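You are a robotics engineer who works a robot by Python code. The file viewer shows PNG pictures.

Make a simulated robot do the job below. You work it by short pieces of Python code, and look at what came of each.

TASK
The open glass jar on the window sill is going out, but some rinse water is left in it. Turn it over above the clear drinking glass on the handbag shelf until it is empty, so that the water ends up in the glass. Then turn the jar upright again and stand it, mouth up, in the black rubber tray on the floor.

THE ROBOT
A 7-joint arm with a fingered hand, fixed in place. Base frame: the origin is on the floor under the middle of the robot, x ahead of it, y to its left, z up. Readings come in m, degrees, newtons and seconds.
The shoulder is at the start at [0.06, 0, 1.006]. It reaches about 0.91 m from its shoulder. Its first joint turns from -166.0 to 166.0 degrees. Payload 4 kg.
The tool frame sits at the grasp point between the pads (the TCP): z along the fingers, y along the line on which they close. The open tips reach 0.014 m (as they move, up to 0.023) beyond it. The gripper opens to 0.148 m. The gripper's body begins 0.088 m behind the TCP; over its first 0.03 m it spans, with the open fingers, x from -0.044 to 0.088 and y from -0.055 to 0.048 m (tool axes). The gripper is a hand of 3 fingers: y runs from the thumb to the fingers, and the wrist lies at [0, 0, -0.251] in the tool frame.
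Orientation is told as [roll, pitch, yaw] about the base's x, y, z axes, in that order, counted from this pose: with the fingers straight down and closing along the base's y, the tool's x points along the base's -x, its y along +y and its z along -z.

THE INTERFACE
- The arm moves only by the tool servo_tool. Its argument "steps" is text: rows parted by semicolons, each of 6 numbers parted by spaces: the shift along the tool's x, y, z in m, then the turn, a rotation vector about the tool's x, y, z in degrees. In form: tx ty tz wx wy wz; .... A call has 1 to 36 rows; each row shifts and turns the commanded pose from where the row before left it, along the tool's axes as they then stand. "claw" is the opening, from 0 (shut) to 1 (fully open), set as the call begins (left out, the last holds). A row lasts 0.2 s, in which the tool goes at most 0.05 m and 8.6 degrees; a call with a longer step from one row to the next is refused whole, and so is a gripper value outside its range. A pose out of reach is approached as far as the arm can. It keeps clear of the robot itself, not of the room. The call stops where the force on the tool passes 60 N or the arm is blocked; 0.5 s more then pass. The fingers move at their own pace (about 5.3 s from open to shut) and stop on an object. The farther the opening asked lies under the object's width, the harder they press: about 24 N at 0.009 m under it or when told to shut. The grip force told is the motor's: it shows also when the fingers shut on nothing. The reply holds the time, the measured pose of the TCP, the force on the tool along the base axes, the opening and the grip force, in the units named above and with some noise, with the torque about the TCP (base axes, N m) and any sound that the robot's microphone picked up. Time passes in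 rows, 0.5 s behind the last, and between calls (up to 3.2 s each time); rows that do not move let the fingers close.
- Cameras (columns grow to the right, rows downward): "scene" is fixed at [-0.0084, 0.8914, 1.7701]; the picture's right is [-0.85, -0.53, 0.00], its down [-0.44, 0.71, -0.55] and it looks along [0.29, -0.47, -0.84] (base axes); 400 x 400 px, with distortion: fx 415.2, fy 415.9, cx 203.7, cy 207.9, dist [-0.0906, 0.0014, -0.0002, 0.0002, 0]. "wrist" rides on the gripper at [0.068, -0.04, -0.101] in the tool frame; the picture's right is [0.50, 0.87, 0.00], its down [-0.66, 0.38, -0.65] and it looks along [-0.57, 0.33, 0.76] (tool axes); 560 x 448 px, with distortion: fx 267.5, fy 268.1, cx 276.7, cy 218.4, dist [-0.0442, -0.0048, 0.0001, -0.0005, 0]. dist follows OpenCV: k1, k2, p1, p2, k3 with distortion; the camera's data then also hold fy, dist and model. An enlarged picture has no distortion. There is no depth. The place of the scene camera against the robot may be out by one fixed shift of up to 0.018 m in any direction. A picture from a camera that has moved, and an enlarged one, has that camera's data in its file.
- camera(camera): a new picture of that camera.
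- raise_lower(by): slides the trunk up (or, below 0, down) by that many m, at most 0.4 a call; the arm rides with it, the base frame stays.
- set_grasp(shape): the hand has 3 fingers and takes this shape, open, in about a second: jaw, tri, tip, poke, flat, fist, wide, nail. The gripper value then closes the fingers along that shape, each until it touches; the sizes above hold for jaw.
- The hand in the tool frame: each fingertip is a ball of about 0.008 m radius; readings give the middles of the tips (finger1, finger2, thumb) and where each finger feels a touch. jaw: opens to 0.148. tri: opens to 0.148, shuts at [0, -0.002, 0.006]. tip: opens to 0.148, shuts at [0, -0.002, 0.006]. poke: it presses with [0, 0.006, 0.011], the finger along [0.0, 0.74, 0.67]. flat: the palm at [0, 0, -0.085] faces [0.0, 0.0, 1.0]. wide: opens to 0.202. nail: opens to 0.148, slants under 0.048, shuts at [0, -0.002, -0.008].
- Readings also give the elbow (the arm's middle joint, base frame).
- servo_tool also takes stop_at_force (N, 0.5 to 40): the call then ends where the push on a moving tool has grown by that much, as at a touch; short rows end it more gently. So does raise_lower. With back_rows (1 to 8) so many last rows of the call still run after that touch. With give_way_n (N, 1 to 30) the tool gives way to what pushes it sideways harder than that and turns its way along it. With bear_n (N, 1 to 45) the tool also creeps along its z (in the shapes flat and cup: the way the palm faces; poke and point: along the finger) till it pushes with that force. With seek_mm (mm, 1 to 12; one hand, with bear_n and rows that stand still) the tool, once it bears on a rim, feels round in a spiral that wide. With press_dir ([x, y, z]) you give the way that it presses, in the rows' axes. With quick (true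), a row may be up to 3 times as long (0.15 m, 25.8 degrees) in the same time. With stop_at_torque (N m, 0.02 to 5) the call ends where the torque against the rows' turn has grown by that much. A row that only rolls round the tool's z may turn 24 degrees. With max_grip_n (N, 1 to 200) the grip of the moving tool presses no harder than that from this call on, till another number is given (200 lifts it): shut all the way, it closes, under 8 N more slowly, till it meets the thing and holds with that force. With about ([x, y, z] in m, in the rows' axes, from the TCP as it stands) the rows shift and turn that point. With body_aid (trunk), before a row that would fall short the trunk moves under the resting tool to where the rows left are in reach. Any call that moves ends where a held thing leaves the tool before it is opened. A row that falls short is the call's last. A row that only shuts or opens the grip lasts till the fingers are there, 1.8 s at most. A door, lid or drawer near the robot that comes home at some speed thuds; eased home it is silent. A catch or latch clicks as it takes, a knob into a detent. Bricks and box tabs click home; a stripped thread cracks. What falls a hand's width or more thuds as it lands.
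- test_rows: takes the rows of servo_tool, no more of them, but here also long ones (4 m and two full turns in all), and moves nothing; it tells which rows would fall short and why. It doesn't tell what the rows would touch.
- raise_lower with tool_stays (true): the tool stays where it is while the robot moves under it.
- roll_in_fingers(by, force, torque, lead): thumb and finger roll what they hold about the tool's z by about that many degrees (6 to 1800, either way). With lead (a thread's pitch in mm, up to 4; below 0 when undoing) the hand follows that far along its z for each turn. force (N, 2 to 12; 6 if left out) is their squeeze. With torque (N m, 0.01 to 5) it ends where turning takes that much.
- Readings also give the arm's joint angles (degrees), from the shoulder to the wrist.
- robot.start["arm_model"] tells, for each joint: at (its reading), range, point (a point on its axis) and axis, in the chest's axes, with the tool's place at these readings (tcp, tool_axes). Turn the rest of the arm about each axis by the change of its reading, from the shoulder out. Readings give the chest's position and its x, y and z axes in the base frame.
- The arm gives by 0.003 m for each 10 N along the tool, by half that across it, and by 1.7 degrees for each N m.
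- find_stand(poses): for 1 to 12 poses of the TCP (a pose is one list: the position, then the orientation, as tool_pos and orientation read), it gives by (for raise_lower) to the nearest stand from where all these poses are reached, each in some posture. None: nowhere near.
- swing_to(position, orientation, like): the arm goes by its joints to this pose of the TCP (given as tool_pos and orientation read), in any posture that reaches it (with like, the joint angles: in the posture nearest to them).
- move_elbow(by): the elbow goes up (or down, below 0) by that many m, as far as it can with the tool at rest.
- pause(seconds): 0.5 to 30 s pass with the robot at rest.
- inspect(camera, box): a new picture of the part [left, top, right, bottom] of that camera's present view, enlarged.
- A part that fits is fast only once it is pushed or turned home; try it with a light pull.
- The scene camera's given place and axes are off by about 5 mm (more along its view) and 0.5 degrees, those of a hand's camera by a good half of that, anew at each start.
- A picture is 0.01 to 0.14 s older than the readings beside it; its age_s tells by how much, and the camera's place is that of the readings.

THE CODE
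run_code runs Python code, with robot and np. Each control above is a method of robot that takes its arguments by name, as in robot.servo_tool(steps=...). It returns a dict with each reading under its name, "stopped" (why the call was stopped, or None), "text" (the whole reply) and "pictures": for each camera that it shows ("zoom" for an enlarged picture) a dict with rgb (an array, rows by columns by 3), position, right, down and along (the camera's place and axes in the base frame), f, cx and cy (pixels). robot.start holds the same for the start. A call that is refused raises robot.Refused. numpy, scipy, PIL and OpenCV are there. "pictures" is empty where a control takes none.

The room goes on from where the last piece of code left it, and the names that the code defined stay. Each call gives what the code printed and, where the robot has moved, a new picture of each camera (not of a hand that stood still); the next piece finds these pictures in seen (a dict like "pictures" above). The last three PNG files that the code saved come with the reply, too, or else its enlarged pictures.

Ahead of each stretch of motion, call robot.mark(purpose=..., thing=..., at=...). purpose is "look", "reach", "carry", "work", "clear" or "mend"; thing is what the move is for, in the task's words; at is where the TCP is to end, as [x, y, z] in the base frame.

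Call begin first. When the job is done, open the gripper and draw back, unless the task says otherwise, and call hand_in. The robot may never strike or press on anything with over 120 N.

Request:
begin()

```text
The code runs in /workdir/runs/start0.
time_s: 0.0
tool_pos: [0.0776, 0.4428, 1.2185]
orientation: [0.0, 0.0, -0.1]
contact_force: [1.1, 0.2, 0.3]
torque: [0.02, -0.03, 0.01]
grip_width: 0.1479
grip_force: 0.0
shape: jaw
fingertips: [[0.0715, 0.0407, 0.0066], [-0.0707, 0.0411, 0.0057], [-0.0001, -0.082, 0.0063]]
joint angles: [-81.6, 23.0, 11.9, 42.9, -5.1, 114.5, 0.5]
elbow: [0.0752, 0.1656, 1.3036]
trunk travel left (down, up): [-0.441, 0.149]
chest position: [0.0004, -0.0, 1.005]
chest axes: [[1.0, 0.0002, 0.0], [-0.0002, 1.0, -0.0002], [0.0, 0.0002, 1.0]]
at 0 s; pictures: scene, wrist
```

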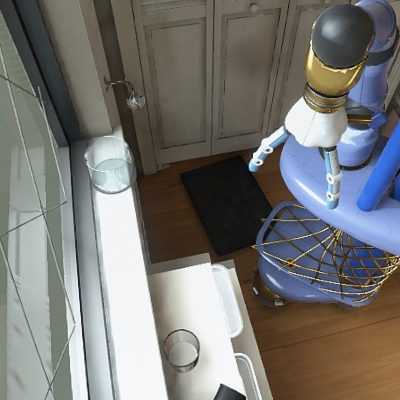

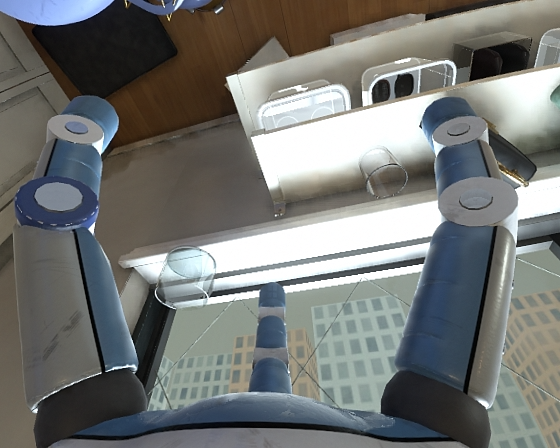

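```python
import json
print(robot.start.keys())
print(robot.start['arm_model'])
for k,p in robot.start['pictures'].items():
    print(k,{a:b for a,b in p.items() if a!='rgb'})
from PIL import Image
def save(p,name,s=1):
    im=Image.fromarray(np.array(p['rgb']).astype(np.uint8))
    if s!=1: im=im.resize((im.width*s,im.height*s),Image.LANCZOS)
    im.save(name)
r=robot.inspect(camera='scene',box=[0,0,400,400]); print(r['text']); 
z=r['pictures']['zoom']; print({a:b for a,b in z.items() if a!='rgb'}, np.array(z['rgb']).shape)
save(z,'s_full.png')
r=robot.inspect(camera='wrist',box=[0,0,560,448]); 
z=r['pictures']['zoom']; print({a:b for a,b in z.items() if a!='rgb'}, np.array(z['rgb']).shape)
save(z,'w_full.png')
```

```text
dict_keys(['stopped', 'text', 'time_s', 'tool_pos', 'orientation', 'contact_force', 'torque', 'grip_width', 'grip_force', 'shape', 'fingertips', 'joint angles', 'elbow', 'trunk travel left (down, up)', 'chest position', 'chest axes', 'pictures', 'arm_model'])
{'at': [-81.56, 22.96, 11.94, 42.86, -5.08, 114.54, 0.46], 'range': [[-164.0, 164.0], [-84.0, 118.0], [-147.0, 147.0], [2.0, 147.0], [-164.0, 164.0], [-115.0, 115.0], [-172.0, 172.0]], 'point': [[0.06, -0.0002, -0.1617], [0.06, -0.0002, 0.0002], [0.0658, 0.0388, 0.0932], [0.0767, 0.1633, 0.2962], [0.0793, 0.2423, 0.3723], [0.0777, 0.4423, 0.4637], [0.0777, 0.4423, 0.3937]], 'axis': [[0.0, 0.0002, -1.0], [-0.9892, 0.1468, 0.0001], [0.0573, 0.3856, 0.9209], [-0.9957, -0.0449, 0.0807], [-0.0073, 0.9095, 0.4155], [-1.0, -0.0081, 0.0001], [-0.0001, 0.0002, -1.0]], 'slides': [False, False, False, False, False, False, False], 'tcp': [0.0776, 0.4424, 0.213], 'tool_axes': [[-1.0, -0.0002, 0.0001], [-0.0002, 1.0, 0.0002], [-0.0001, 0.0002, -1.0]]}
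scene {'position': array([-0.0084,  0.8914,  1.7701]), 'right': array([-0.8485, -0.5292,  0.    ]), 'down': array([-0.4423,  0.7092, -0.549 ]), 'along': array([ 0.2905, -0.4658, -0.8358]), 'f': 415.2, 'cx': 203.7, 'cy': 207.9, 'fy': 415.9, 'dist': array([-0.0906,  0.0014, -0.0002,  0.0002,  0.    ]), 'model': 'radial', 'age_s': 0.061}
wrist {'position': array([0.0088, 0.4041, 1.3193]), 'right': array([-0.5003,  0.8658,  0.001 ]), 'down': array([0.6555, 0.378 , 0.6537]), 'along': array([ 0.5657,  0.3278, -0.7567]), 'f': 267.5, 'cx': 276.7, 'cy': 218.4, 'fy': 268.1, 'dist': array([-0.0442, -0.0048,  0.0001, -0.0005,  0.    ]), 'model': 'radial', 'age_s': 0.063}
0.95 times; it has an f, cx and cy of its own
{'position': array([-0.0084,  0.8914,  1.7701]), 'right': array([-0.8485, -0.5292,  0.    ]), 'down': array([-0.4423,  0.7092, -0.549 ]), 'along': array([ 0.2905, -0.4658, -0.8358]), 'f': 395.5, 'cx': 203.9, 'cy': 208.1, 'age_s': 0.061} (400, 400, 3)
{'position': array([0.0088, 0.4041, 1.3193]), 'right': array([-0.5003,  0.8658,  0.001 ]), 'down': array([0.6555, 0.378 , 0.6537]), 'along': array([ 0.5657,  0.3278, -0.7567]), 'f': 229.6, 'cx': 274.2, 'cy': 215.9, 'age_s': 0.063} (445, 560, 3)
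at 0 s; pictures: s_full.png, w_full.png
```

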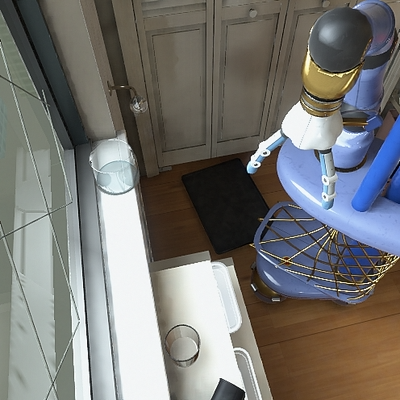

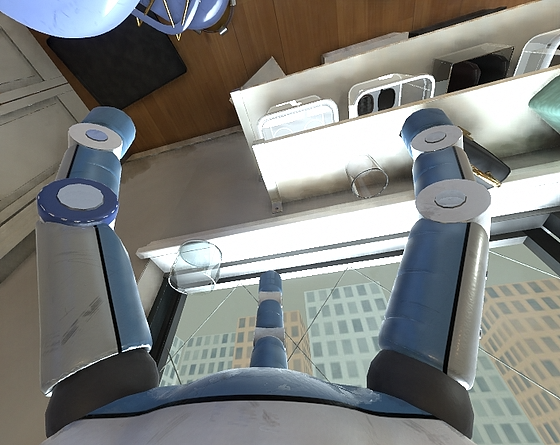

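```python
Z={}
def zoom(cam,box,name,s=2):
    r=robot.inspect(camera=cam,box=box); z=r['pictures']['zoom']; Z[name]=dict(z); Z[name]['s']=s
    save(z,name+'.png',s); print(name,r['text'],z['f'],z['cx'],z['cy'],np.array(z['rgb']).shape)
    return z
zoom('scene',[70,120,150,200],'s_jar')
zoom('wrist',[135,235,235,315],'w_jar')
zoom('scene',[142,310,222,390],'s_glass')
```

```text
s_jar 4.89 times; it has an f, cx and cy of its own 2030.3 663.0 436.6 (400, 400, 3)
w_jar 5.45 times; it has an f, cx and cy of its own 1458.3 787.2 -90.4 (445, 560, 3)
s_glass 4.82 times; it has an f, cx and cy of its own 2000.1 306.7 -494.1 (400, 400, 3)
at 0 s; pictures: s_jar.png, w_jar.png, s_glass.png
```

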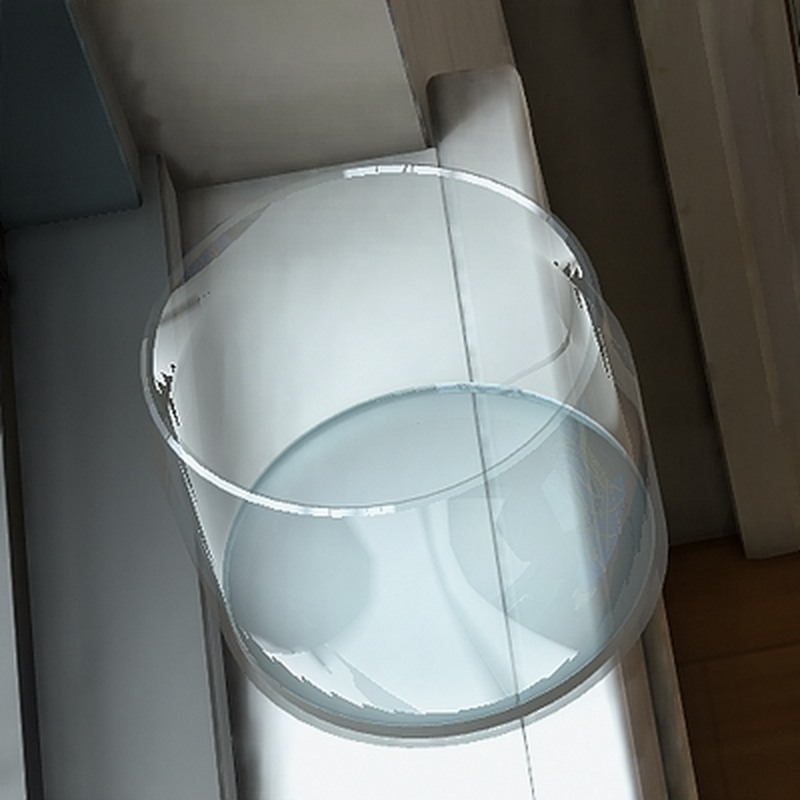

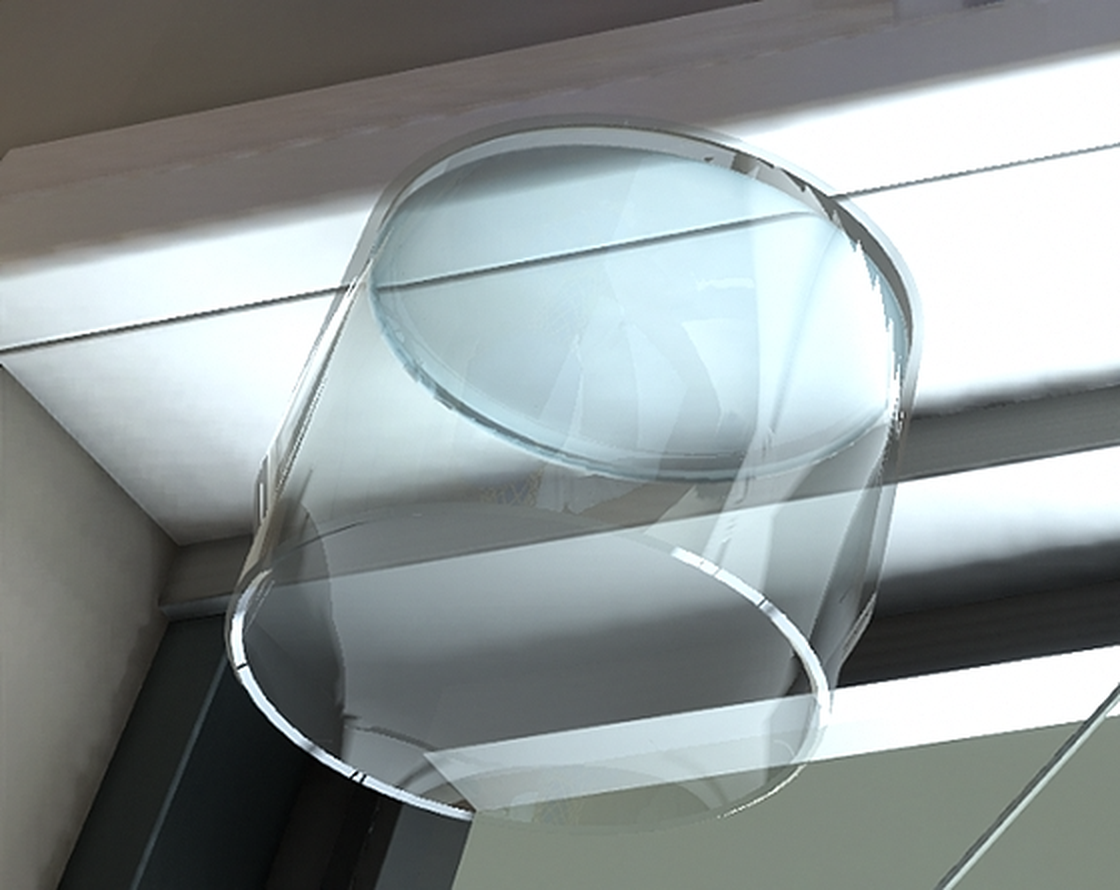

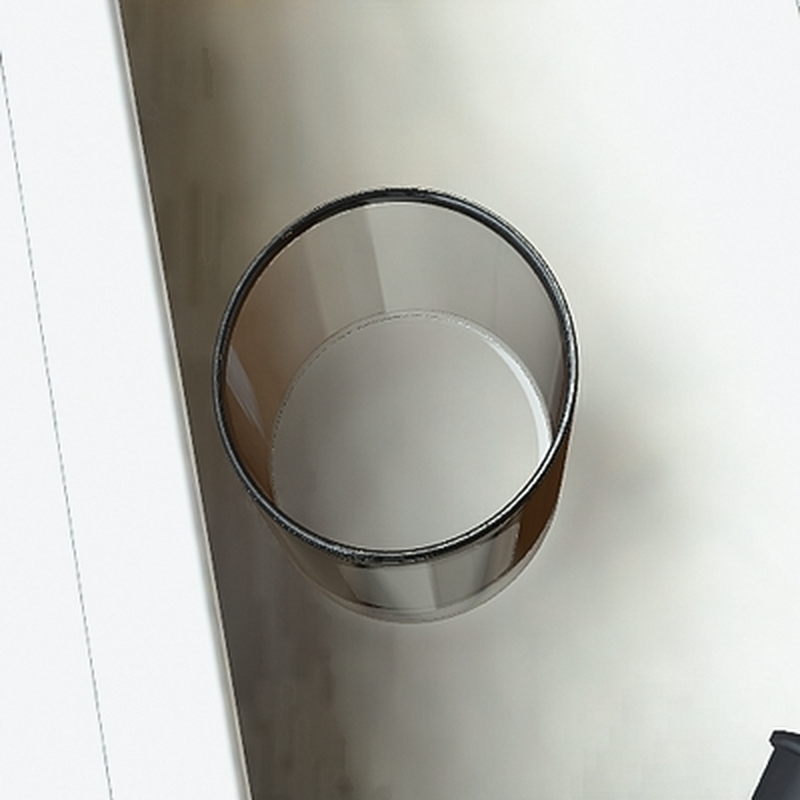

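```python
zoom('wrist',[335,130,435,210],'w_glass')
zoom('scene',[160,135,300,275],'s_tray')
zoom('wrist',[10,0,210,160],'w_tray')
```

```text
w_glass 5.40 times; it has an f, cx and cy of its own 1445.2 -315.7 489.1 (445, 560, 3)
s_tray 2.84 times; it has an f, cx and cy of its own 1178.8 124.6 208.2 (400, 400, 3)
w_tray 2.38 times; it has an f, cx and cy of its own 636.2 716.9 584.6 (445, 560, 3)
at 0 s; pictures: w_glass.png, s_tray.png, w_tray.png
```

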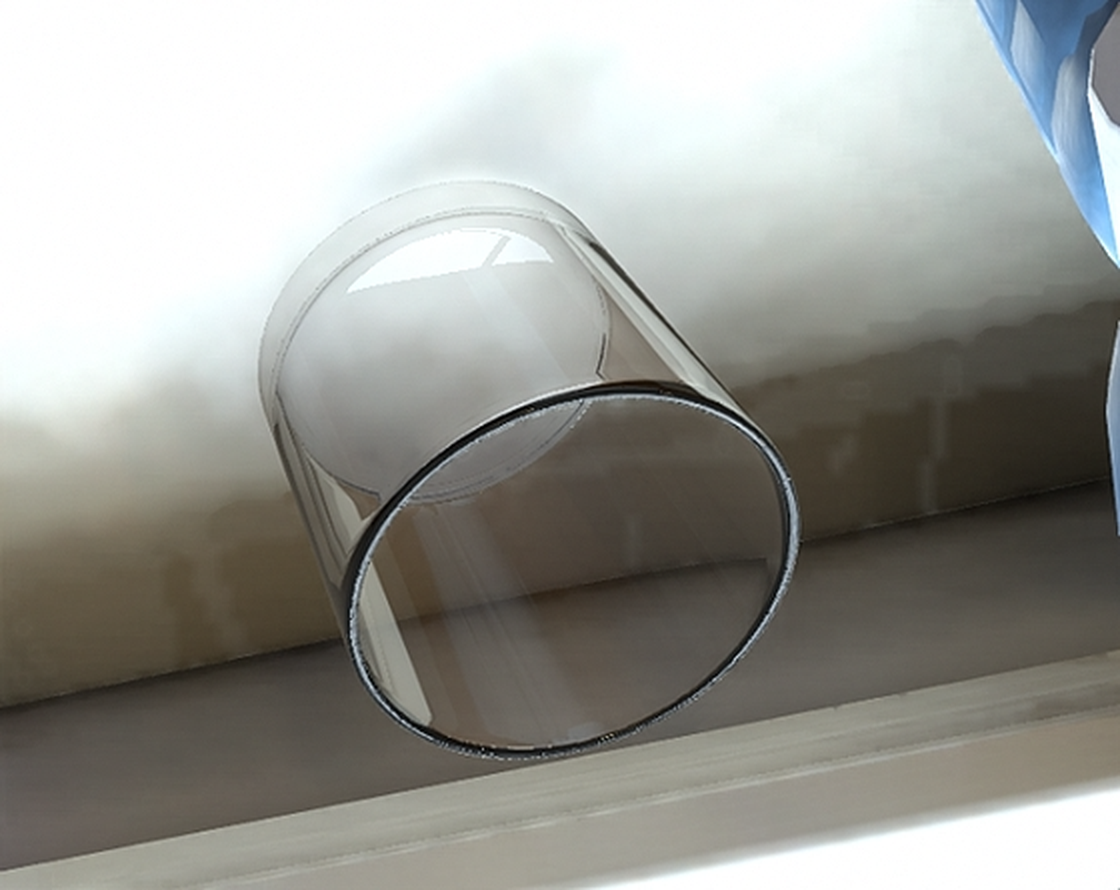

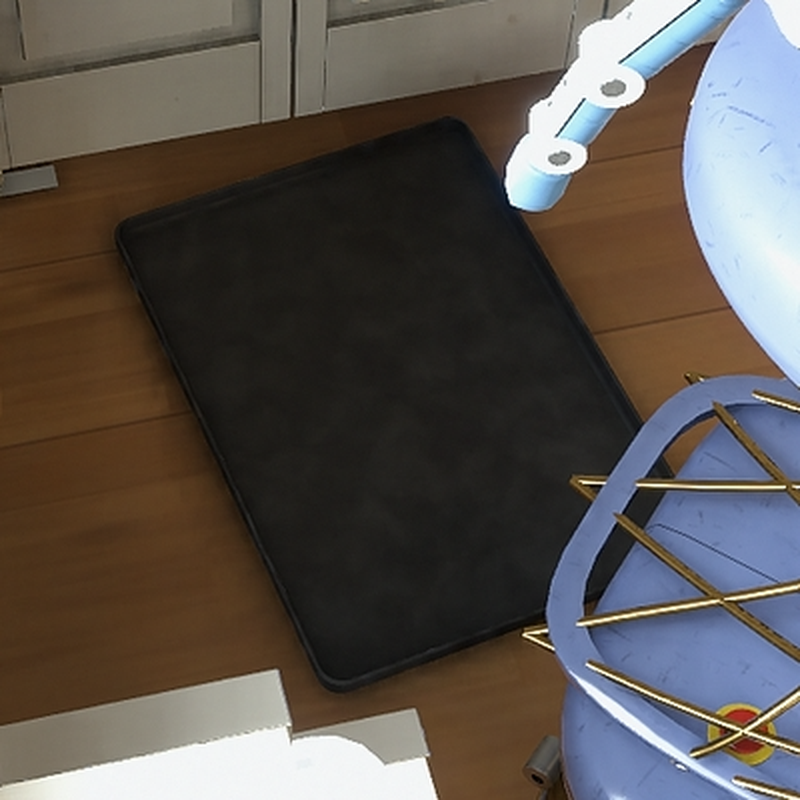

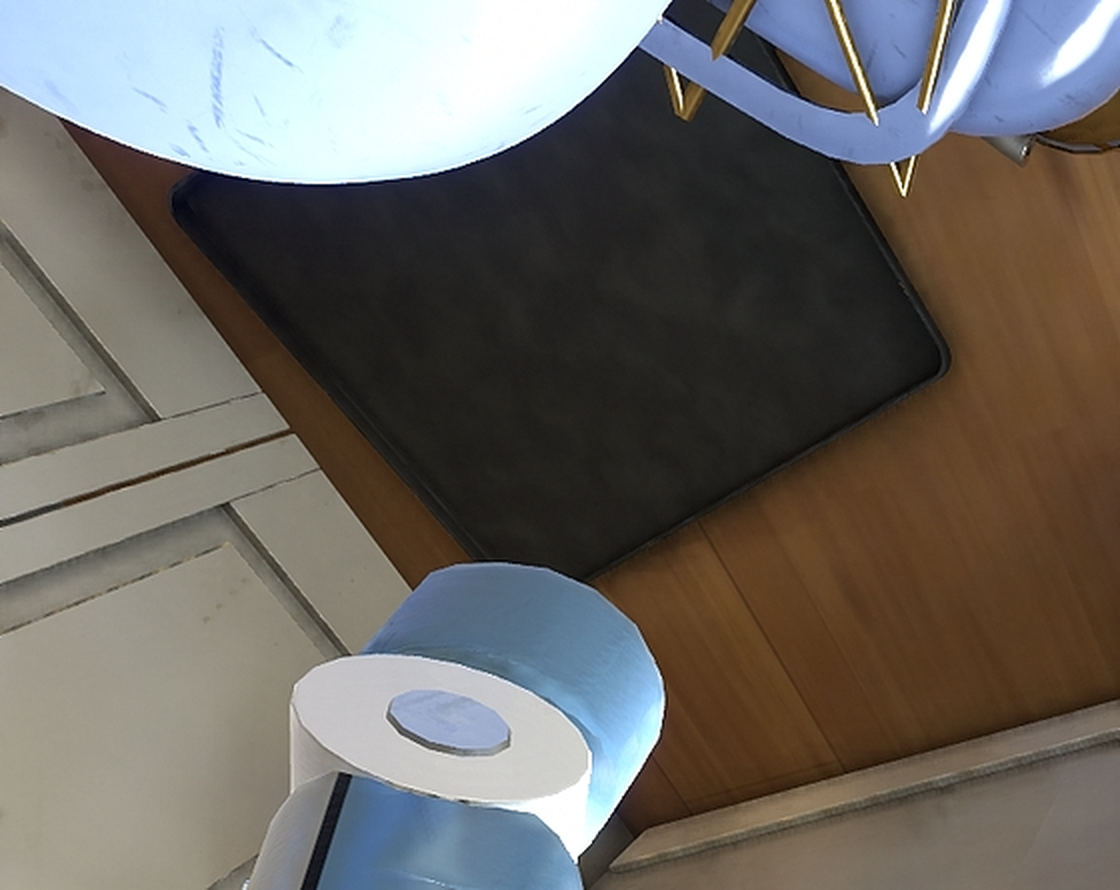

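```python
from scipy.optimize import least_squares
from scipy.spatial.transform import Rotation as Rot
import cv2
np.set_printoptions(precision=4,suppress=True,linewidth=160)
def ray(name,u,v):
    z=Z[name]; s=z['s']
    uu=(u+0.5)/s-0.5; vv=(v+0.5)/s-0.5
    d=np.array(z['along'])+np.array(z['right'])*(uu-z['cx'])/z['f']+np.array(z['down'])*(vv-z['cy'])/z['f']
    return np.array(z['position']),d/np.linalg.norm(d)
def proj(name,P):
    z=Z[name]; s=z['s']; d=np.array(P)-np.array(z['position'])
    w=d@np.array(z['along']); u=z['f']*(d@np.array(z['right']))/w+z['cx']; v=z['f']*(d@np.array(z['down']))/w+z['cy']
    return np.stack([(u+.5)*s-.5,(v+.5)*s-.5],-1)
def onz(name,u,v,h):
    o,d=ray(name,u,v); return o+d*(h-o[2])/d[2]
def tri(*obs):
    A=np.zeros((3,3));b=np.zeros(3);rs=[ray(*o) for o in obs]
    for o,d in rs:
        M=np.eye(3)-np.outer(d,d);A+=M;b+=M@o
    P=np.linalg.solve(A,b)
    return P,[round(float(np.linalg.norm(np.cross(P-o,d))),4) for o,d in rs]
def fitc(obs,x0,fixz=None):
    def res(x):
        r=[]
        h=x[2] if fixz is None else fixz
        for n,pts in obs.items():
            for u,v in pts:
                P=onz(n,u,v,h); r.append(np.hypot(P[0]-x[0],P[1]-x[1])-x[3])
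        if fixz is not None: r.append(x[2]-fixz)
        return np.array(r)
    s=least_squares(res,x0); return s.x,np.std(s.fun)
jr={'s_jar':[(400,163),(345,170),(480,176),(550,214),(590,270),(141,360),(150,410),(180,463),(250,503),(330,517),(400,512),(480,484)],
    'w_jar':[(226,630),(236,675),(290,738),(355,782),(420,808),(470,820),(720,820),(790,780),(831,710),(815,655),(770,600),(680,548),(240,590)]}
print('jar rim',fitc(jr,[0.5,0.4,1,0.05]))
gr={'s_glass':[(400,186),(300,218),(240,286),(213,385),(240,487),(300,545),(380,565),(480,540),(552,465),(579,370),(555,275),(490,209)],
    'w_glass':[(640,380),(560,391),(470,432),(390,500),(346,580),(350,655),(400,722),(520,760),(620,740),(720,680),(785,595),(801,520),(770,440),(710,394)]}
print('glass rim',fitc(gr,[0.2,0.7,0.8,0.04]))
jb={'s_jar':[(420,747),(330,733),(260,690),(520,730),(600,685),(655,610),(668,550)],
    'w_jar':[(590,114),(500,123),(420,160),(380,200),(700,126),(800,170),(880,232),(922,310)]}
print('jar bottom',fitc(jb,[0.5,0.4,0.9,0.05]))
gb={'s_glass':[(420,624),(350,613),(300,580),(490,602),(540,556)],
    'w_glass':[(480,179),(400,195),(330,236),(275,300),(258,370),(540,192),(580,222)]}
print('glass bottom',fitc(gb,[0.2,0.7,0.7,0.04]))
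jw={'s_jar':[(460,383),(380,393),(300,430),(245,487),(224,560),(560,402),(620,450),(648,510)],
    'w_jar':[(372,290),(410,372),(480,428),(580,468),(700,483),(800,470),(880,432)]}
print('jar water',fitc(jw,[0.5,0.4,0.9,0.05]))
print('tray c',tri(('s_tray',333,690),('w_tray',950,368)), tri(('s_tray',458,116),('w_tray',168,203)))
for p in [(333,690),(458,116),(113,228),(590,610),(675,475)]: print(onz('s_tray',*p,0.015))
for p in [(950,368),(168,203),(590,582),(480,562),(780,60)]: print(onz('w_tray',*p,0.015))
```

```text
jar rim (array([0.5238, 0.4668, 1.0131, 0.0552]), np.float64(0.008960369305032856))
glass rim (array([0.1474, 0.7239, 0.8927, 0.0393]), np.float64(0.0029088798834042908))
jar bottom (array([0.5212, 0.4685, 0.9201, 0.0524]), np.float64(0.006297557148362746))
glass bottom (array([0.1459, 0.7238, 0.8057, 0.033 ]), np.float64(0.0024012000453494664))
jar water (array([0.5324, 0.4676, 0.9105, 0.0693]), np.float64(0.008130270049032566))
tray c (array([0.3684, 0.1557, 0.1193]), [0.0073, 0.0073]) (array([ 0.5661, -0.3975,  0.1151]), [0.0155, 0.0155])
[0.4    0.1063 0.015 ]
[ 0.615  -0.4909  0.015 ]
[ 0.8231 -0.199   0.015 ]
[ 0.2542 -0.0733  0.015 ]
[ 0.2531 -0.2323  0.015 ]
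[0.3916 0.1364 0.015 ]
[ 0.5969 -0.4496  0.015 ]
[ 0.7413 -0.1146  0.015 ]
[ 0.7744 -0.2081  0.015 ]
[ 0.2557 -0.0352  0.015 ]
at 0 s; pictures: none, as the robot has not moved
```

```python
zoom('scene',[235,85,365,215],'s_hand')
zoom('scene',[135,240,265,370],'s_shelf')
zoom('wrist',[205,30,365,158],'w_shelf')
```

```text
s_hand 2.99 times; it has an f, cx and cy of its own 1242.7 -93.7 376.8 (400, 400, 3)
s_shelf 3.02 times; it has an f, cx and cy of its own 1252.6 211.4 -96.9 (400, 400, 3)
w_shelf 3.34 times; it has an f, cx and cy of its own 892.7 250.9 647.1 (445, 560, 3)
at 0 s; pictures: s_hand.png, s_shelf.png, w_shelf.png
```

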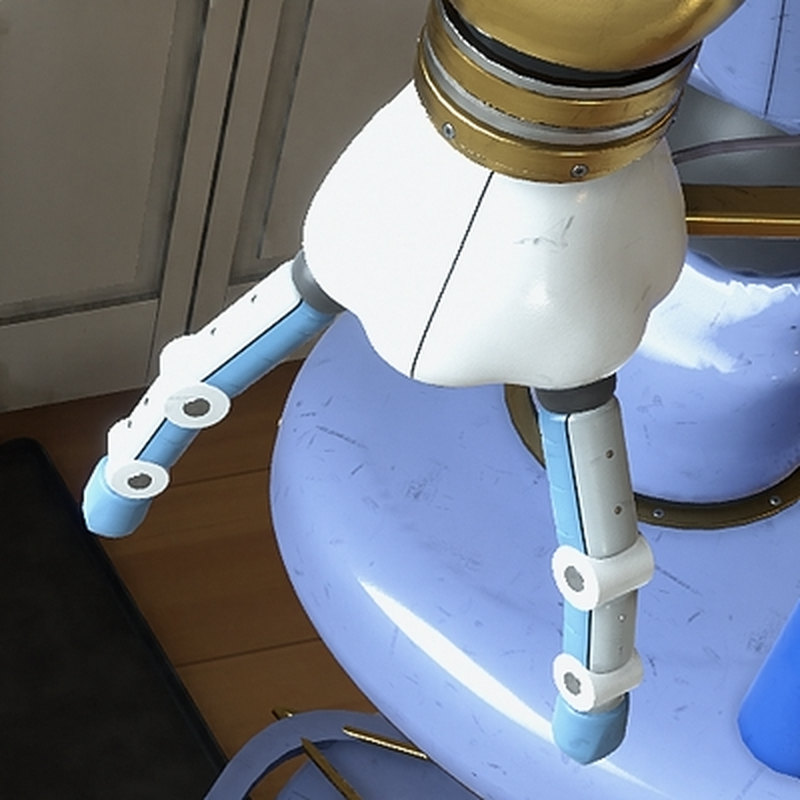

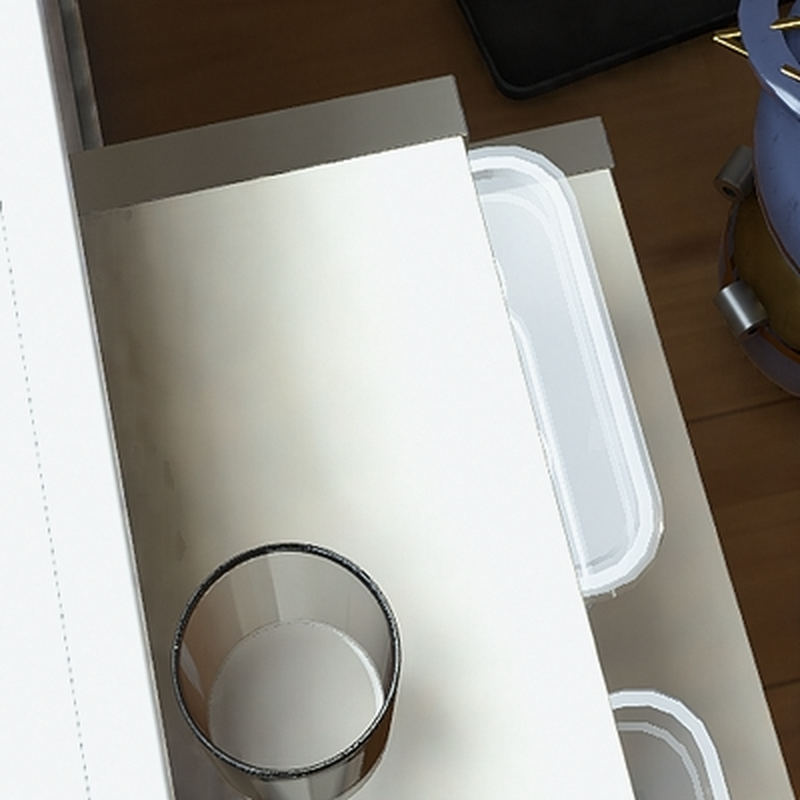

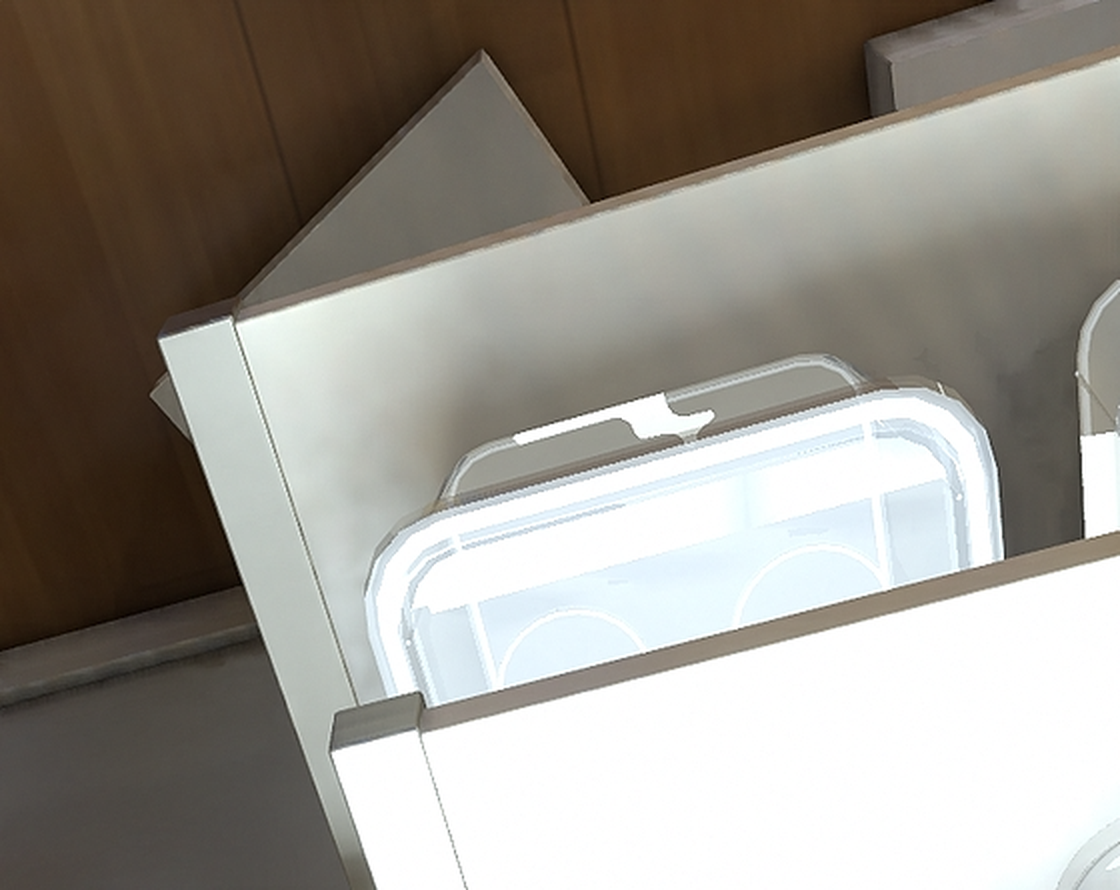

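```python
zoom('scene',[20,20,200,200],'s_sill')
zoom('wrist',[100,160,320,336],'w_sill')
zoom('wrist',[340,50,560,226],'w_shelf2')
```

```text
s_sill 2.13 times; it has an f, cx and cy of its own 886.0 407.8 416.5 (400, 400, 3)
w_sill 2.46 times; it has an f, cx and cy of its own 659.3 450.4 147.0 (445, 560, 3)
w_shelf2 2.22 times; it has an f, cx and cy of its own 594.5 -141.3 421.4 (445, 560, 3)
at 0 s; pictures: s_sill.png, w_sill.png, w_shelf2.png
```

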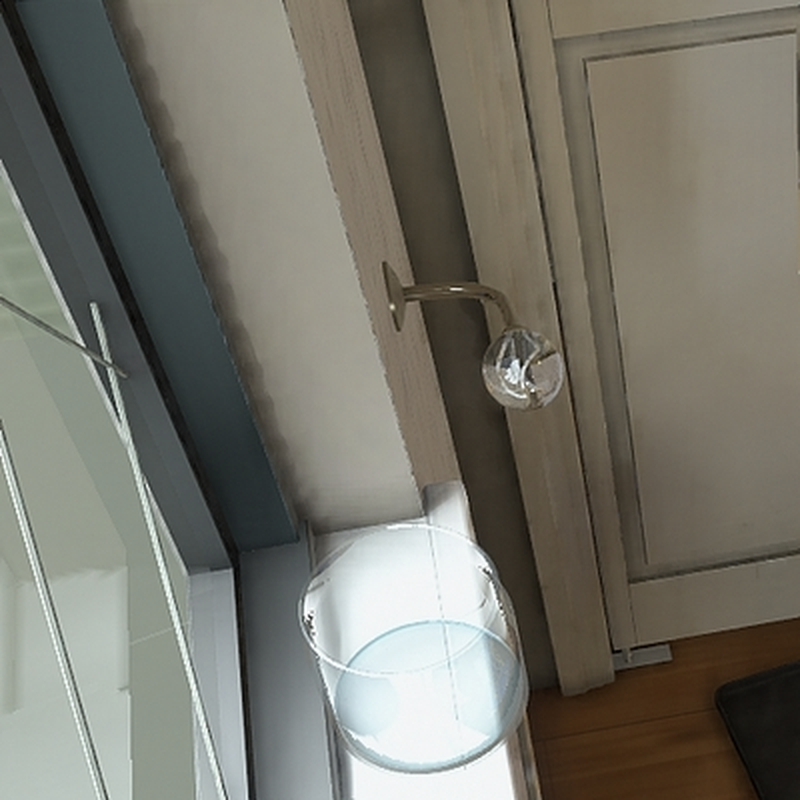

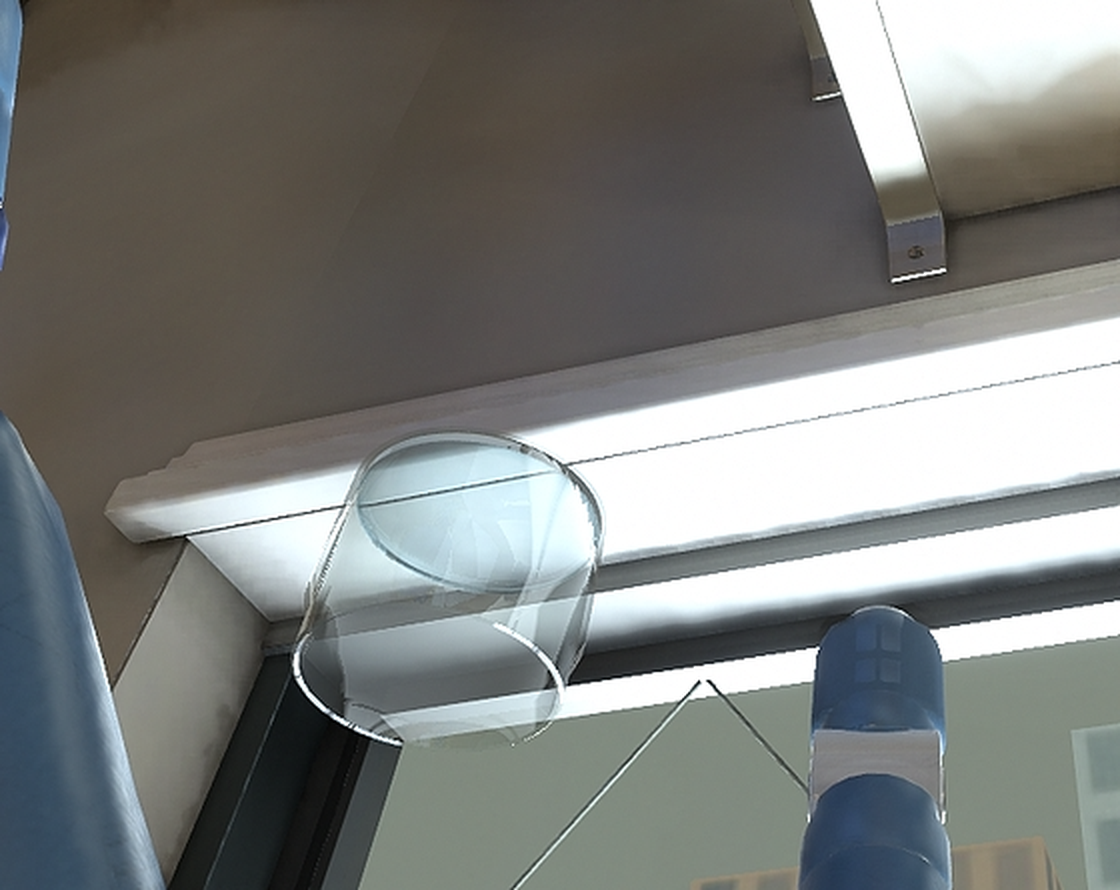

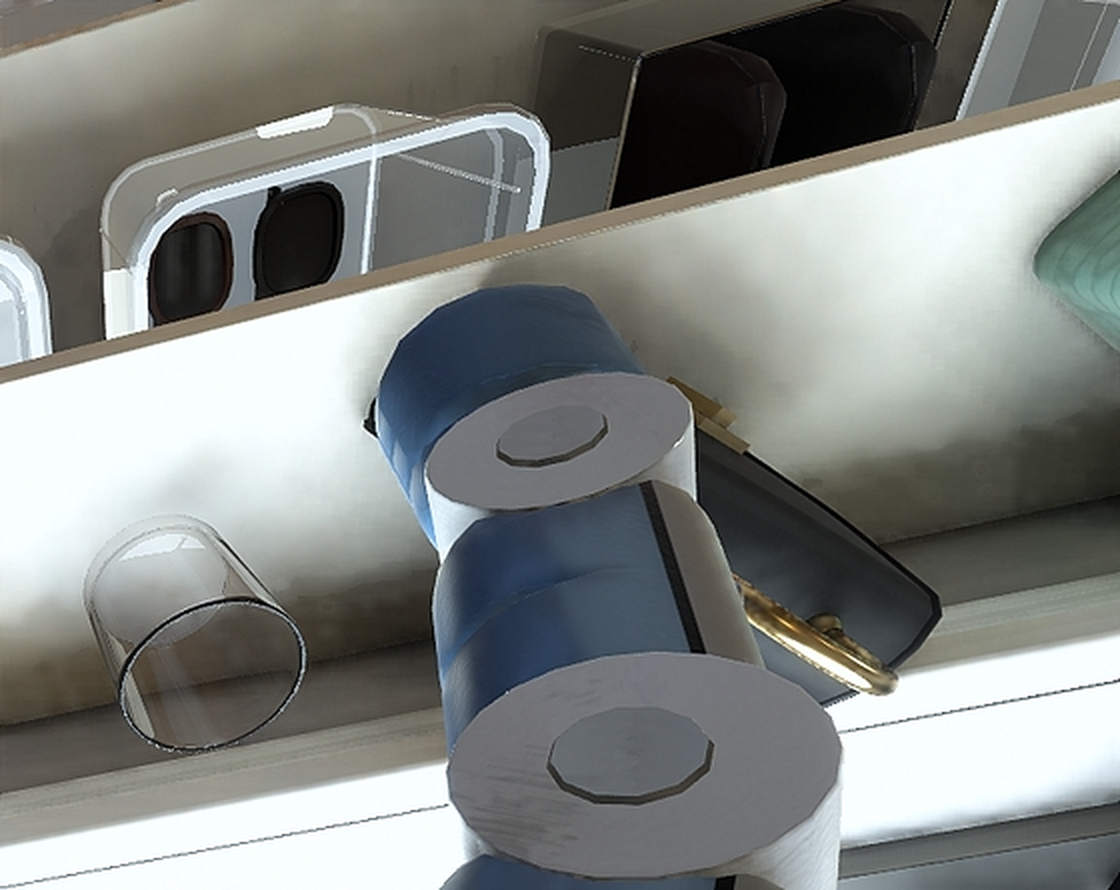

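```python
import copy
Z0=copy.deepcopy({k:{a:b for a,b in v.items() if a!='rgb'} for k,v in Z.items()})
def applycal(x):
    for k in Z0:
        o=0 if k.startswith('s_') else 6
        R=Rot.from_rotvec(x[o+3:o+6]).as_matrix()
        Z[k]['position']=Z0[k]['position']+x[o:o+3]
        for a in ('right','down','along'): Z[k][a]=R@Z0[k][a]
pts={'b1':[('s_shelf',453,75),('w_shelf',330,752)],'b2':[('s_shelf',465,135),('w_shelf',419,731)],
'b3':[('s_shelf',600,117),('w_shelf',160,340)],'b4':[('s_shelf',612,168),('w_shelf',232,317)],
'sl1':[('s_jar',437,148),('w_sill',187,538)],'sl2':[('s_jar',176,190),('w_jar',178,543)],'sl3':[('s_jar',160,155),('w_jar',161,607)],
't1':[('s_tray',333,686),('w_tray',948,368)],'t2':[('s_tray',458,117),('w_tray',168,203)]}
known=[('s_hand',114,508,[0.1483,0.4839,1.2128]),('s_hand',590,736,[0.0061,0.4835,1.2119])]
circ={'jr':(jr,[0.5238,0.4668,1.0131,0.0552]),'gr':(gr,[0.1474,0.7239,0.8927,0.0393])}
def pixang(n): return 1/(Z[n]['f']*Z[n]['s'])
def cres(obs,c):
    r=[];th=np.linspace(0,2*np.pi,721)
    C=np.stack([c[0]+c[3]*np.cos(th),c[1]+c[3]*np.sin(th),c[2]+0*th],1)
    for n,ps in obs.items():
        for u,v in ps:
            P=onz(n,u,v,c[2]); r.append((np.hypot(P[0]-c[0],P[1]-c[1])-c[3])/0.0006)
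    return r
def res(x):
    applycal(x); r=list(x[0:3]/0.010)+list(x[3:6]/np.radians(0.4))+list(x[6:9]/0.003)+list(x[9:12]/np.radians(0.3))
    i=12
    for k,obs in pts.items():
        P=x[i:i+3];i+=3
        for n,u,v in obs: r+=list((proj(n,P)-[u,v])/(2.0 if k[0]!='t' else 4))
        if k[0]=='t': r.append((P[2]-0.018)/0.006)
    for n,u,v,P in known: r+=list((proj(n,P)-[u,v])/5)
    cs={}
    for k,(obs,c0) in circ.items():
        cs[k]=x[i:i+4]; r+=cres(obs,x[i:i+4]);i+=4
    r+=list(0.5*np.array(cres(jb,[cs['jr'][0],cs['jr'][1],x[i],x[i+1]])));i+=2
    r+=list(0.5*np.array(cres(gb,[cs['gr'][0],cs['gr'][1],x[i],x[i+1]])));i+=2
    return np.array(r)
applycal(np.zeros(12))
for n,u,v,P in known: print(proj(n,P),u,v)
x0=np.concatenate([np.zeros(12)]+[tri(*o)[0] for o in pts.values()]+[c[1] for c in circ.values()]+[[0.92,0.052,0.805,0.033]])
s=least_squares(res,x0,x_scale=0.01); X=s.x; applycal(X); CAL=X[:12].copy()
sd=np.sqrt(np.diag(np.linalg.inv(s.jac.T@s.jac)))
print('cost',s.cost,len(s.fun)); print(X[:3],np.degrees(X[3:6]),X[6:9],np.degrees(X[9:12]))
i=12
for k in pts: print(k,X[i:i+3],sd[i:i+3]);i+=3
for k in circ: print(k,X[i:i+4],sd[i:i+4]);i+=4
print(X[i:],sd[i:]); print(np.round(s.fun,1))
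```

```text
[106.2218 568.5272] 114 508
[578.7713 794.5573] 590 736
cost 15.44982533383622 132
[-0.0016  0.004  -0.0077] [ 0.6242  0.2674 -0.0184] [-0.0003  0.001  -0.0006] [-0.0565  0.082   0.0501]
b1 [0.238  0.4766 0.7874] [0.0024 0.0026 0.0053]
b2 [0.2189 0.4976 0.7859] [0.0023 0.0025 0.0053]
b3 [0.2086 0.3784 0.6034] [0.0027 0.0032 0.0069]
b4 [0.19   0.3978 0.5986] [0.0026 0.0032 0.0069]
sl1 [0.6207 0.3596 0.9105] [0.0052 0.0037 0.0048]
sl2 [0.6739 0.4098 0.9085] [0.0055 0.0035 0.0046]
sl3 [0.6722 0.412  0.9263] [0.0055 0.0035 0.0045]
t1 [0.3881 0.1357 0.0185] [0.0049 0.0052 0.0058]
t2 [ 0.5941 -0.4471  0.0175] [0.0066 0.0076 0.0059]
jr [0.524  0.4768 1.0075 0.0553] [0.0042 0.0029 0.0038 0.0005]
gr [0.1468 0.7358 0.8773 0.0398] [0.002  0.0026 0.0045 0.0004]
[0.9164 0.0583 0.7894 0.0353] [0.0045 0.0008 0.0057 0.0008]
[-0.2  0.4 -0.8  1.6  0.7 -0.  -0.1  0.3 -0.2 -0.2  0.3  0.2 -0.1 -0.2  0.1 -0.1  0.1  0.1 -0.   0.   0.1  0.1 -0.   0.   0.3  0.2 -0.2  0.2 -0.  -0.2  0.2
 -0.1  0.   0.7 -0.4  0.3  0.   0.1 -0.1  0.1 -0.3 -0.1  0.1 -0.3  0.1  0.3 -0.3  0.2  0.1 -0.1 -0.   0.4 -0.  -0.1  0.7 -0.4 -0.  -0.3 -0.8 -0.5 -0.6  1.3
  0.3 -0.3 -0.  -0.3  0.2  0.3 -0.4  0.8  0.5 -0.7  0.7 -0.9  0.3 -0.1  0.8  0.1 -0.6  0.3 -0.3 -1.4 -0.8  0.7  1.1 -0.1 -0.6 -1.2 -0.4  0.2  0.6  0.8  0.5
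 -0.3  0.2  1.  -0.4 -1.1  0.7  0.8  0.5  0.1 -0.5 -0.9  0.4 -0.4 -0.4 -0.4  0.4  0.9  0.5  0.4  0.1  0.3 -0.1  0.1  0.6 -0.7 -0.7 -0.5 -0.3 -0.1  0.5 -0.
  0.5  0.2 -0.1 -0.1  0.2 -0.2 -0.1 -0.5]
at 0 s; pictures: none, as the robot has not moved
```

```python
zoom('scene',[190,350,280,400],'s_bag')
zoom('wrist',[0,70,200,448],'w_thumb')
zoom('scene',[240,0,400,320],'s_robot')
for k in ('s_bag','w_thumb','s_robot'): Z0[k]={a:copy.deepcopy(b) for a,b in Z[k].items() if a!='rgb'}
applycal(CAL)
R0=np.diag([-1.,1,-1])
def ori2R(o): return Rot.from_euler('xyz',o,degrees=True).as_matrix()@R0
def R2ori(R): return Rot.from_matrix(R@R0.T).as_euler('xyz',degrees=True)
p_s=np.array(robot.start['tool_pos']);R_s=ori2R(robot.start['orientation'])
def fpt(phi,r,z,w):
    e=np.array([np.cos(phi),np.sin(phi),0]);t=np.array([-np.sin(phi),np.cos(phi),0])
    return p_s+R_s@(e*r+t*w+np.array([0,0,z]))
f1,f2,th=np.radians([30,150,270])
for nm,obs in {'pip':[('s_hand',574,577,f1,1),('s_hand',197,407,f2,-1),('w_shelf2',631,752,f1,-1)],
               'dip':[('s_hand',573,683,f1,1),('s_hand',139,480,f2,-1),('w_shelf2',551,433,f1,-1),('w_tray',450,720,th,1)]}.items():
    s=least_squares(lambda x:np.concatenate([proj(n,fpt(ph,x[0],x[1],sg*x[2]))-[u,v] for n,u,v,ph,sg in obs]),[0.07,-0.03,0.01])
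    print(nm,s.x,s.fun)
# wall frame
a=onz('w_sill',187,538,0.9105);b=onz('w_sill',1119,362,0.9105);c=onz('w_shelf2',1119,680,0.9105)
print(a,b,c,np.degrees(np.arctan2(*(c-a)[1::-1])))
a2=onz('s_jar',437,148,0.9105);b2=onz('s_glass',108,799,0.9105);print(a2,b2,np.degrees(np.arctan2(*(b2-a2)[1::-1])))
U=(b2-a2)/np.linalg.norm(b2-a2);N=np.array([U[1],-U[0],0])
def W(P): P=np.array(P);return np.stack([P@N,P@U,P[...,2]],-1)
print('line',W(a),W(b),W(c),W(b2))
print('sill edge',W(onz('s_glass',122,0,0.905)),W(onz('s_glass',250,799,0.905)))
print('jar',W([0.524,0.4768,1.0075]),'glass',W([0.1468,0.7358,0.8773]),'shelf corner',W([0.238,0.4766,0.7874]),'step',W([0.6722,0.412,0.9263]))
print('sash foot',W(onz('s_sill',240,552,0.926)),W(onz('s_sill',255,799,0.926)))
def onn(name,u,v,n):
    o,d=ray(name,u,v); return o+d*(n-o@N)/(d@N)
hb=onn('s_sill',393,297,0.697);print('holdback',W(hb),W(onz('s_sill',523,368,hb[2])))
for h in (0.918,0.922,0.926,0.93): print('water',fitc(jw,[0.524,0.477,h,0.055],fixz=h))
print(fitc(jw,[0.524,0.477,h,0.055]))
```

```text
s_bag 4.34 times; it has an f, cx and cy of its own 1802.6 60.9 -537.8 (400, 400, 3)
w_thumb 1.05 times; it has an f, cx and cy of its own 280.1 354.7 169.3 (445, 560, 3)
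s_robot 1.20 times; it has an f, cx and cy of its own 499.1 136.6 261.4 (400, 400, 3)
pip [ 0.0651 -0.0475  0.0085] [0.4394 2.9896 2.3515 2.3342 0.2698 0.7967]
dip [ 0.0768 -0.0174  0.0089] [-1.7564  0.1631  2.7728  2.2131 16.3723 -2.6109 13.9418  2.932 ]
[0.621  0.3595 0.9105] [0.2989 0.6812 0.9105] [-0.0475  1.0298  0.9105] 134.925607877576
[0.6206 0.3597 0.9105] [0.1435 0.84   0.9105] 134.80625133302033
line [ 0.6939 -0.1826  0.9105] [0.6921 0.2726 0.9105] [0.692  0.7641 0.9105] [0.6938 0.4948 0.9105]
sill edge [0.6659 0.334  0.905 ] [0.6668 0.5001 0.905 ]
jar [ 0.7078 -0.031   1.0075] glass [0.6227 0.4186 0.8773] shelf corner [0.5047 0.1704 0.7874] step [ 0.7673 -0.1814  0.9263]
sash foot [ 0.8101 -0.164   0.926 ] [0.8114 0.026  0.926 ]
holdback [ 0.697  -0.4196  0.8918] [ 0.6152 -0.3255  0.8918]
water (array([0.5265, 0.477 , 0.918 , 0.0575]), np.float64(0.0011420136649446645))
water (array([0.5242, 0.477 , 0.922 , 0.0557]), np.float64(0.0008423793279617481))
water (array([0.5218, 0.477 , 0.926 , 0.054 ]), np.float64(0.0015850099539833702))
water (array([0.5193, 0.4772, 0.93  , 0.0523]), np.float64(0.0026101220467624957))
(array([0.5247, 0.477 , 0.921 , 0.0562]), np.float64(0.0008247634912036976))
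at 0 s; pictures: s_bag.png, w_thumb.png, s_robot.png
```

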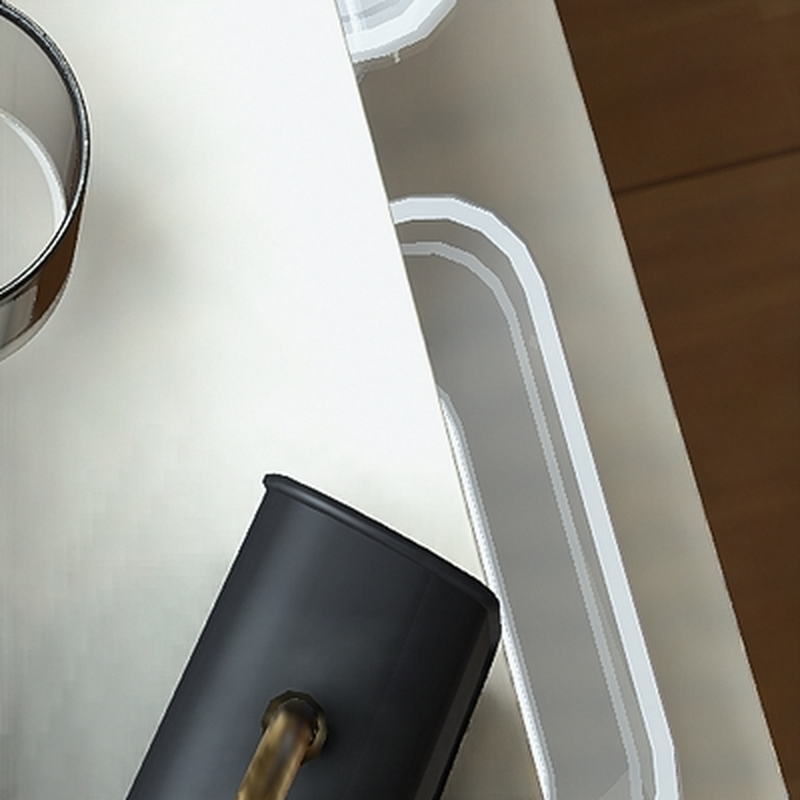

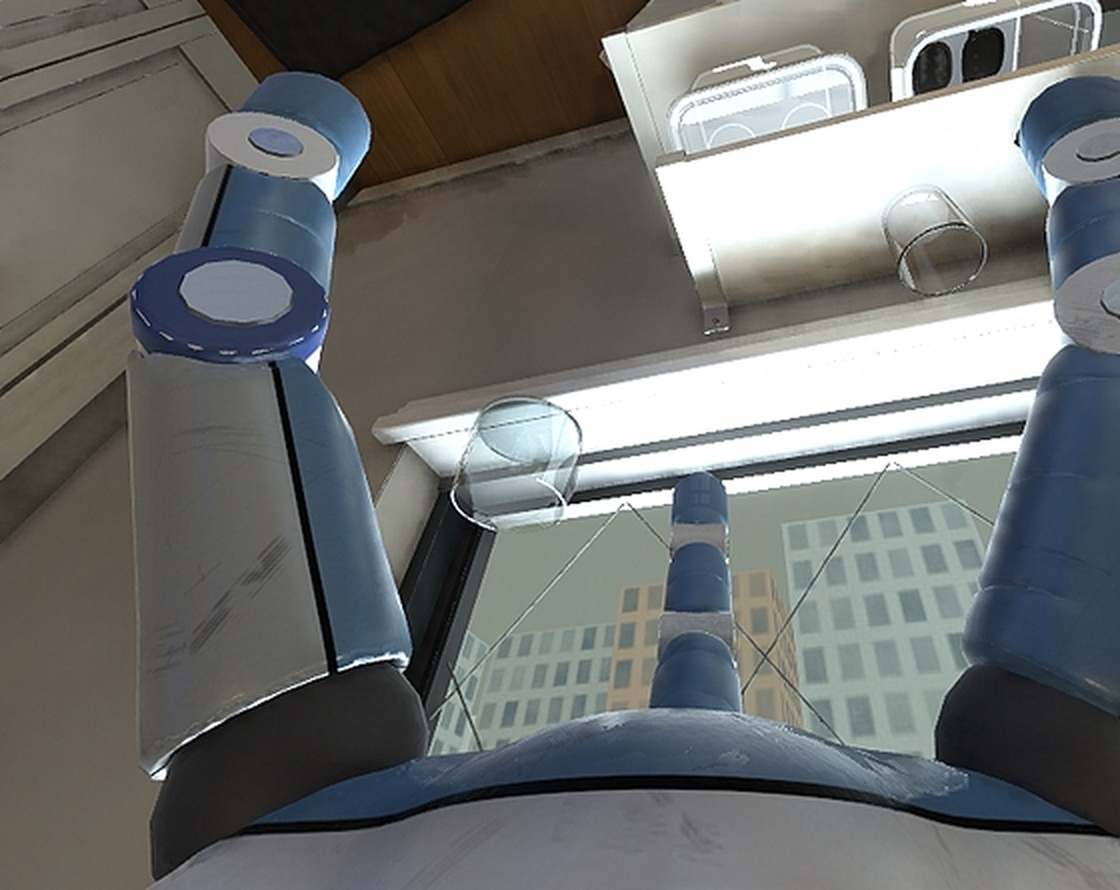

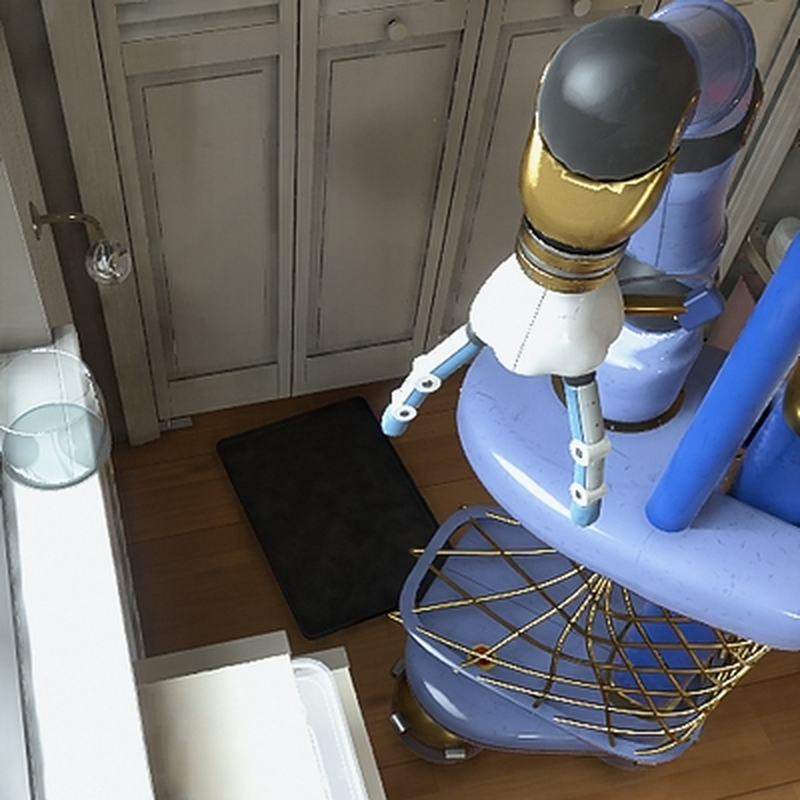

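```python
def onu(name,u,v,uu):
    o,d=ray(name,u,v); return o+d*(uu-o@U)/(d@U)
hb=onu('s_sill',393,297,-0.21);print('holdback',W(hb),W(onz('s_sill',523,368,hb[2])))
print('bag',W(tri(('s_bag',268,480),('w_shelf2',366,425))[0]),tri(('s_bag',268,480),('w_shelf2',366,425))[1])
JAR=np.array([0.524,0.4768,1.0075]);GL=np.array([0.1468,0.7358,0.8773])
def az(a): return np.array([np.cos(np.radians(a)),np.sin(np.radians(a)),0])
EZ=np.array([0,0,1.])
def Rz(a): return Rot.from_euler('z',a,degrees=True).as_matrix()
def tiltR(a,deg): return Rot.from_rotvec(np.cross(EZ,az(a))*np.radians(deg)).as_matrix()  # top leans toward azimuth a
def graspR(lean): return tiltR(226,lean)@Rz(-45)@R0
for lean in (2,3,4,5,6,8,10,12):
    Rg=graspR(lean); pg=JAR-EZ*0.034-Rg[:,2]*0.0105
    r=robot.find_stand(poses=[list(pg)+list(R2ori(Rg)),list(pg+EZ*0.06)+list(R2ori(Rg))]);print(lean,r['text'])
print(robot.find_stand(poses=[[0.55,-0.16,0.08,0,0,-100]])['text'])
```

```text
holdback [ 0.6826 -0.21    1.0637] [ 0.6169 -0.1344  1.0637]
bag [0.5548 0.5    0.8139] [0.0019, 0.0019]
2 by: None
3 by: None
4 by: None
5 by: None
6 by: None
8 by: None
10 by: None
12 by: None
by: -0.4
at 0 s; pictures: scene, wrist
```

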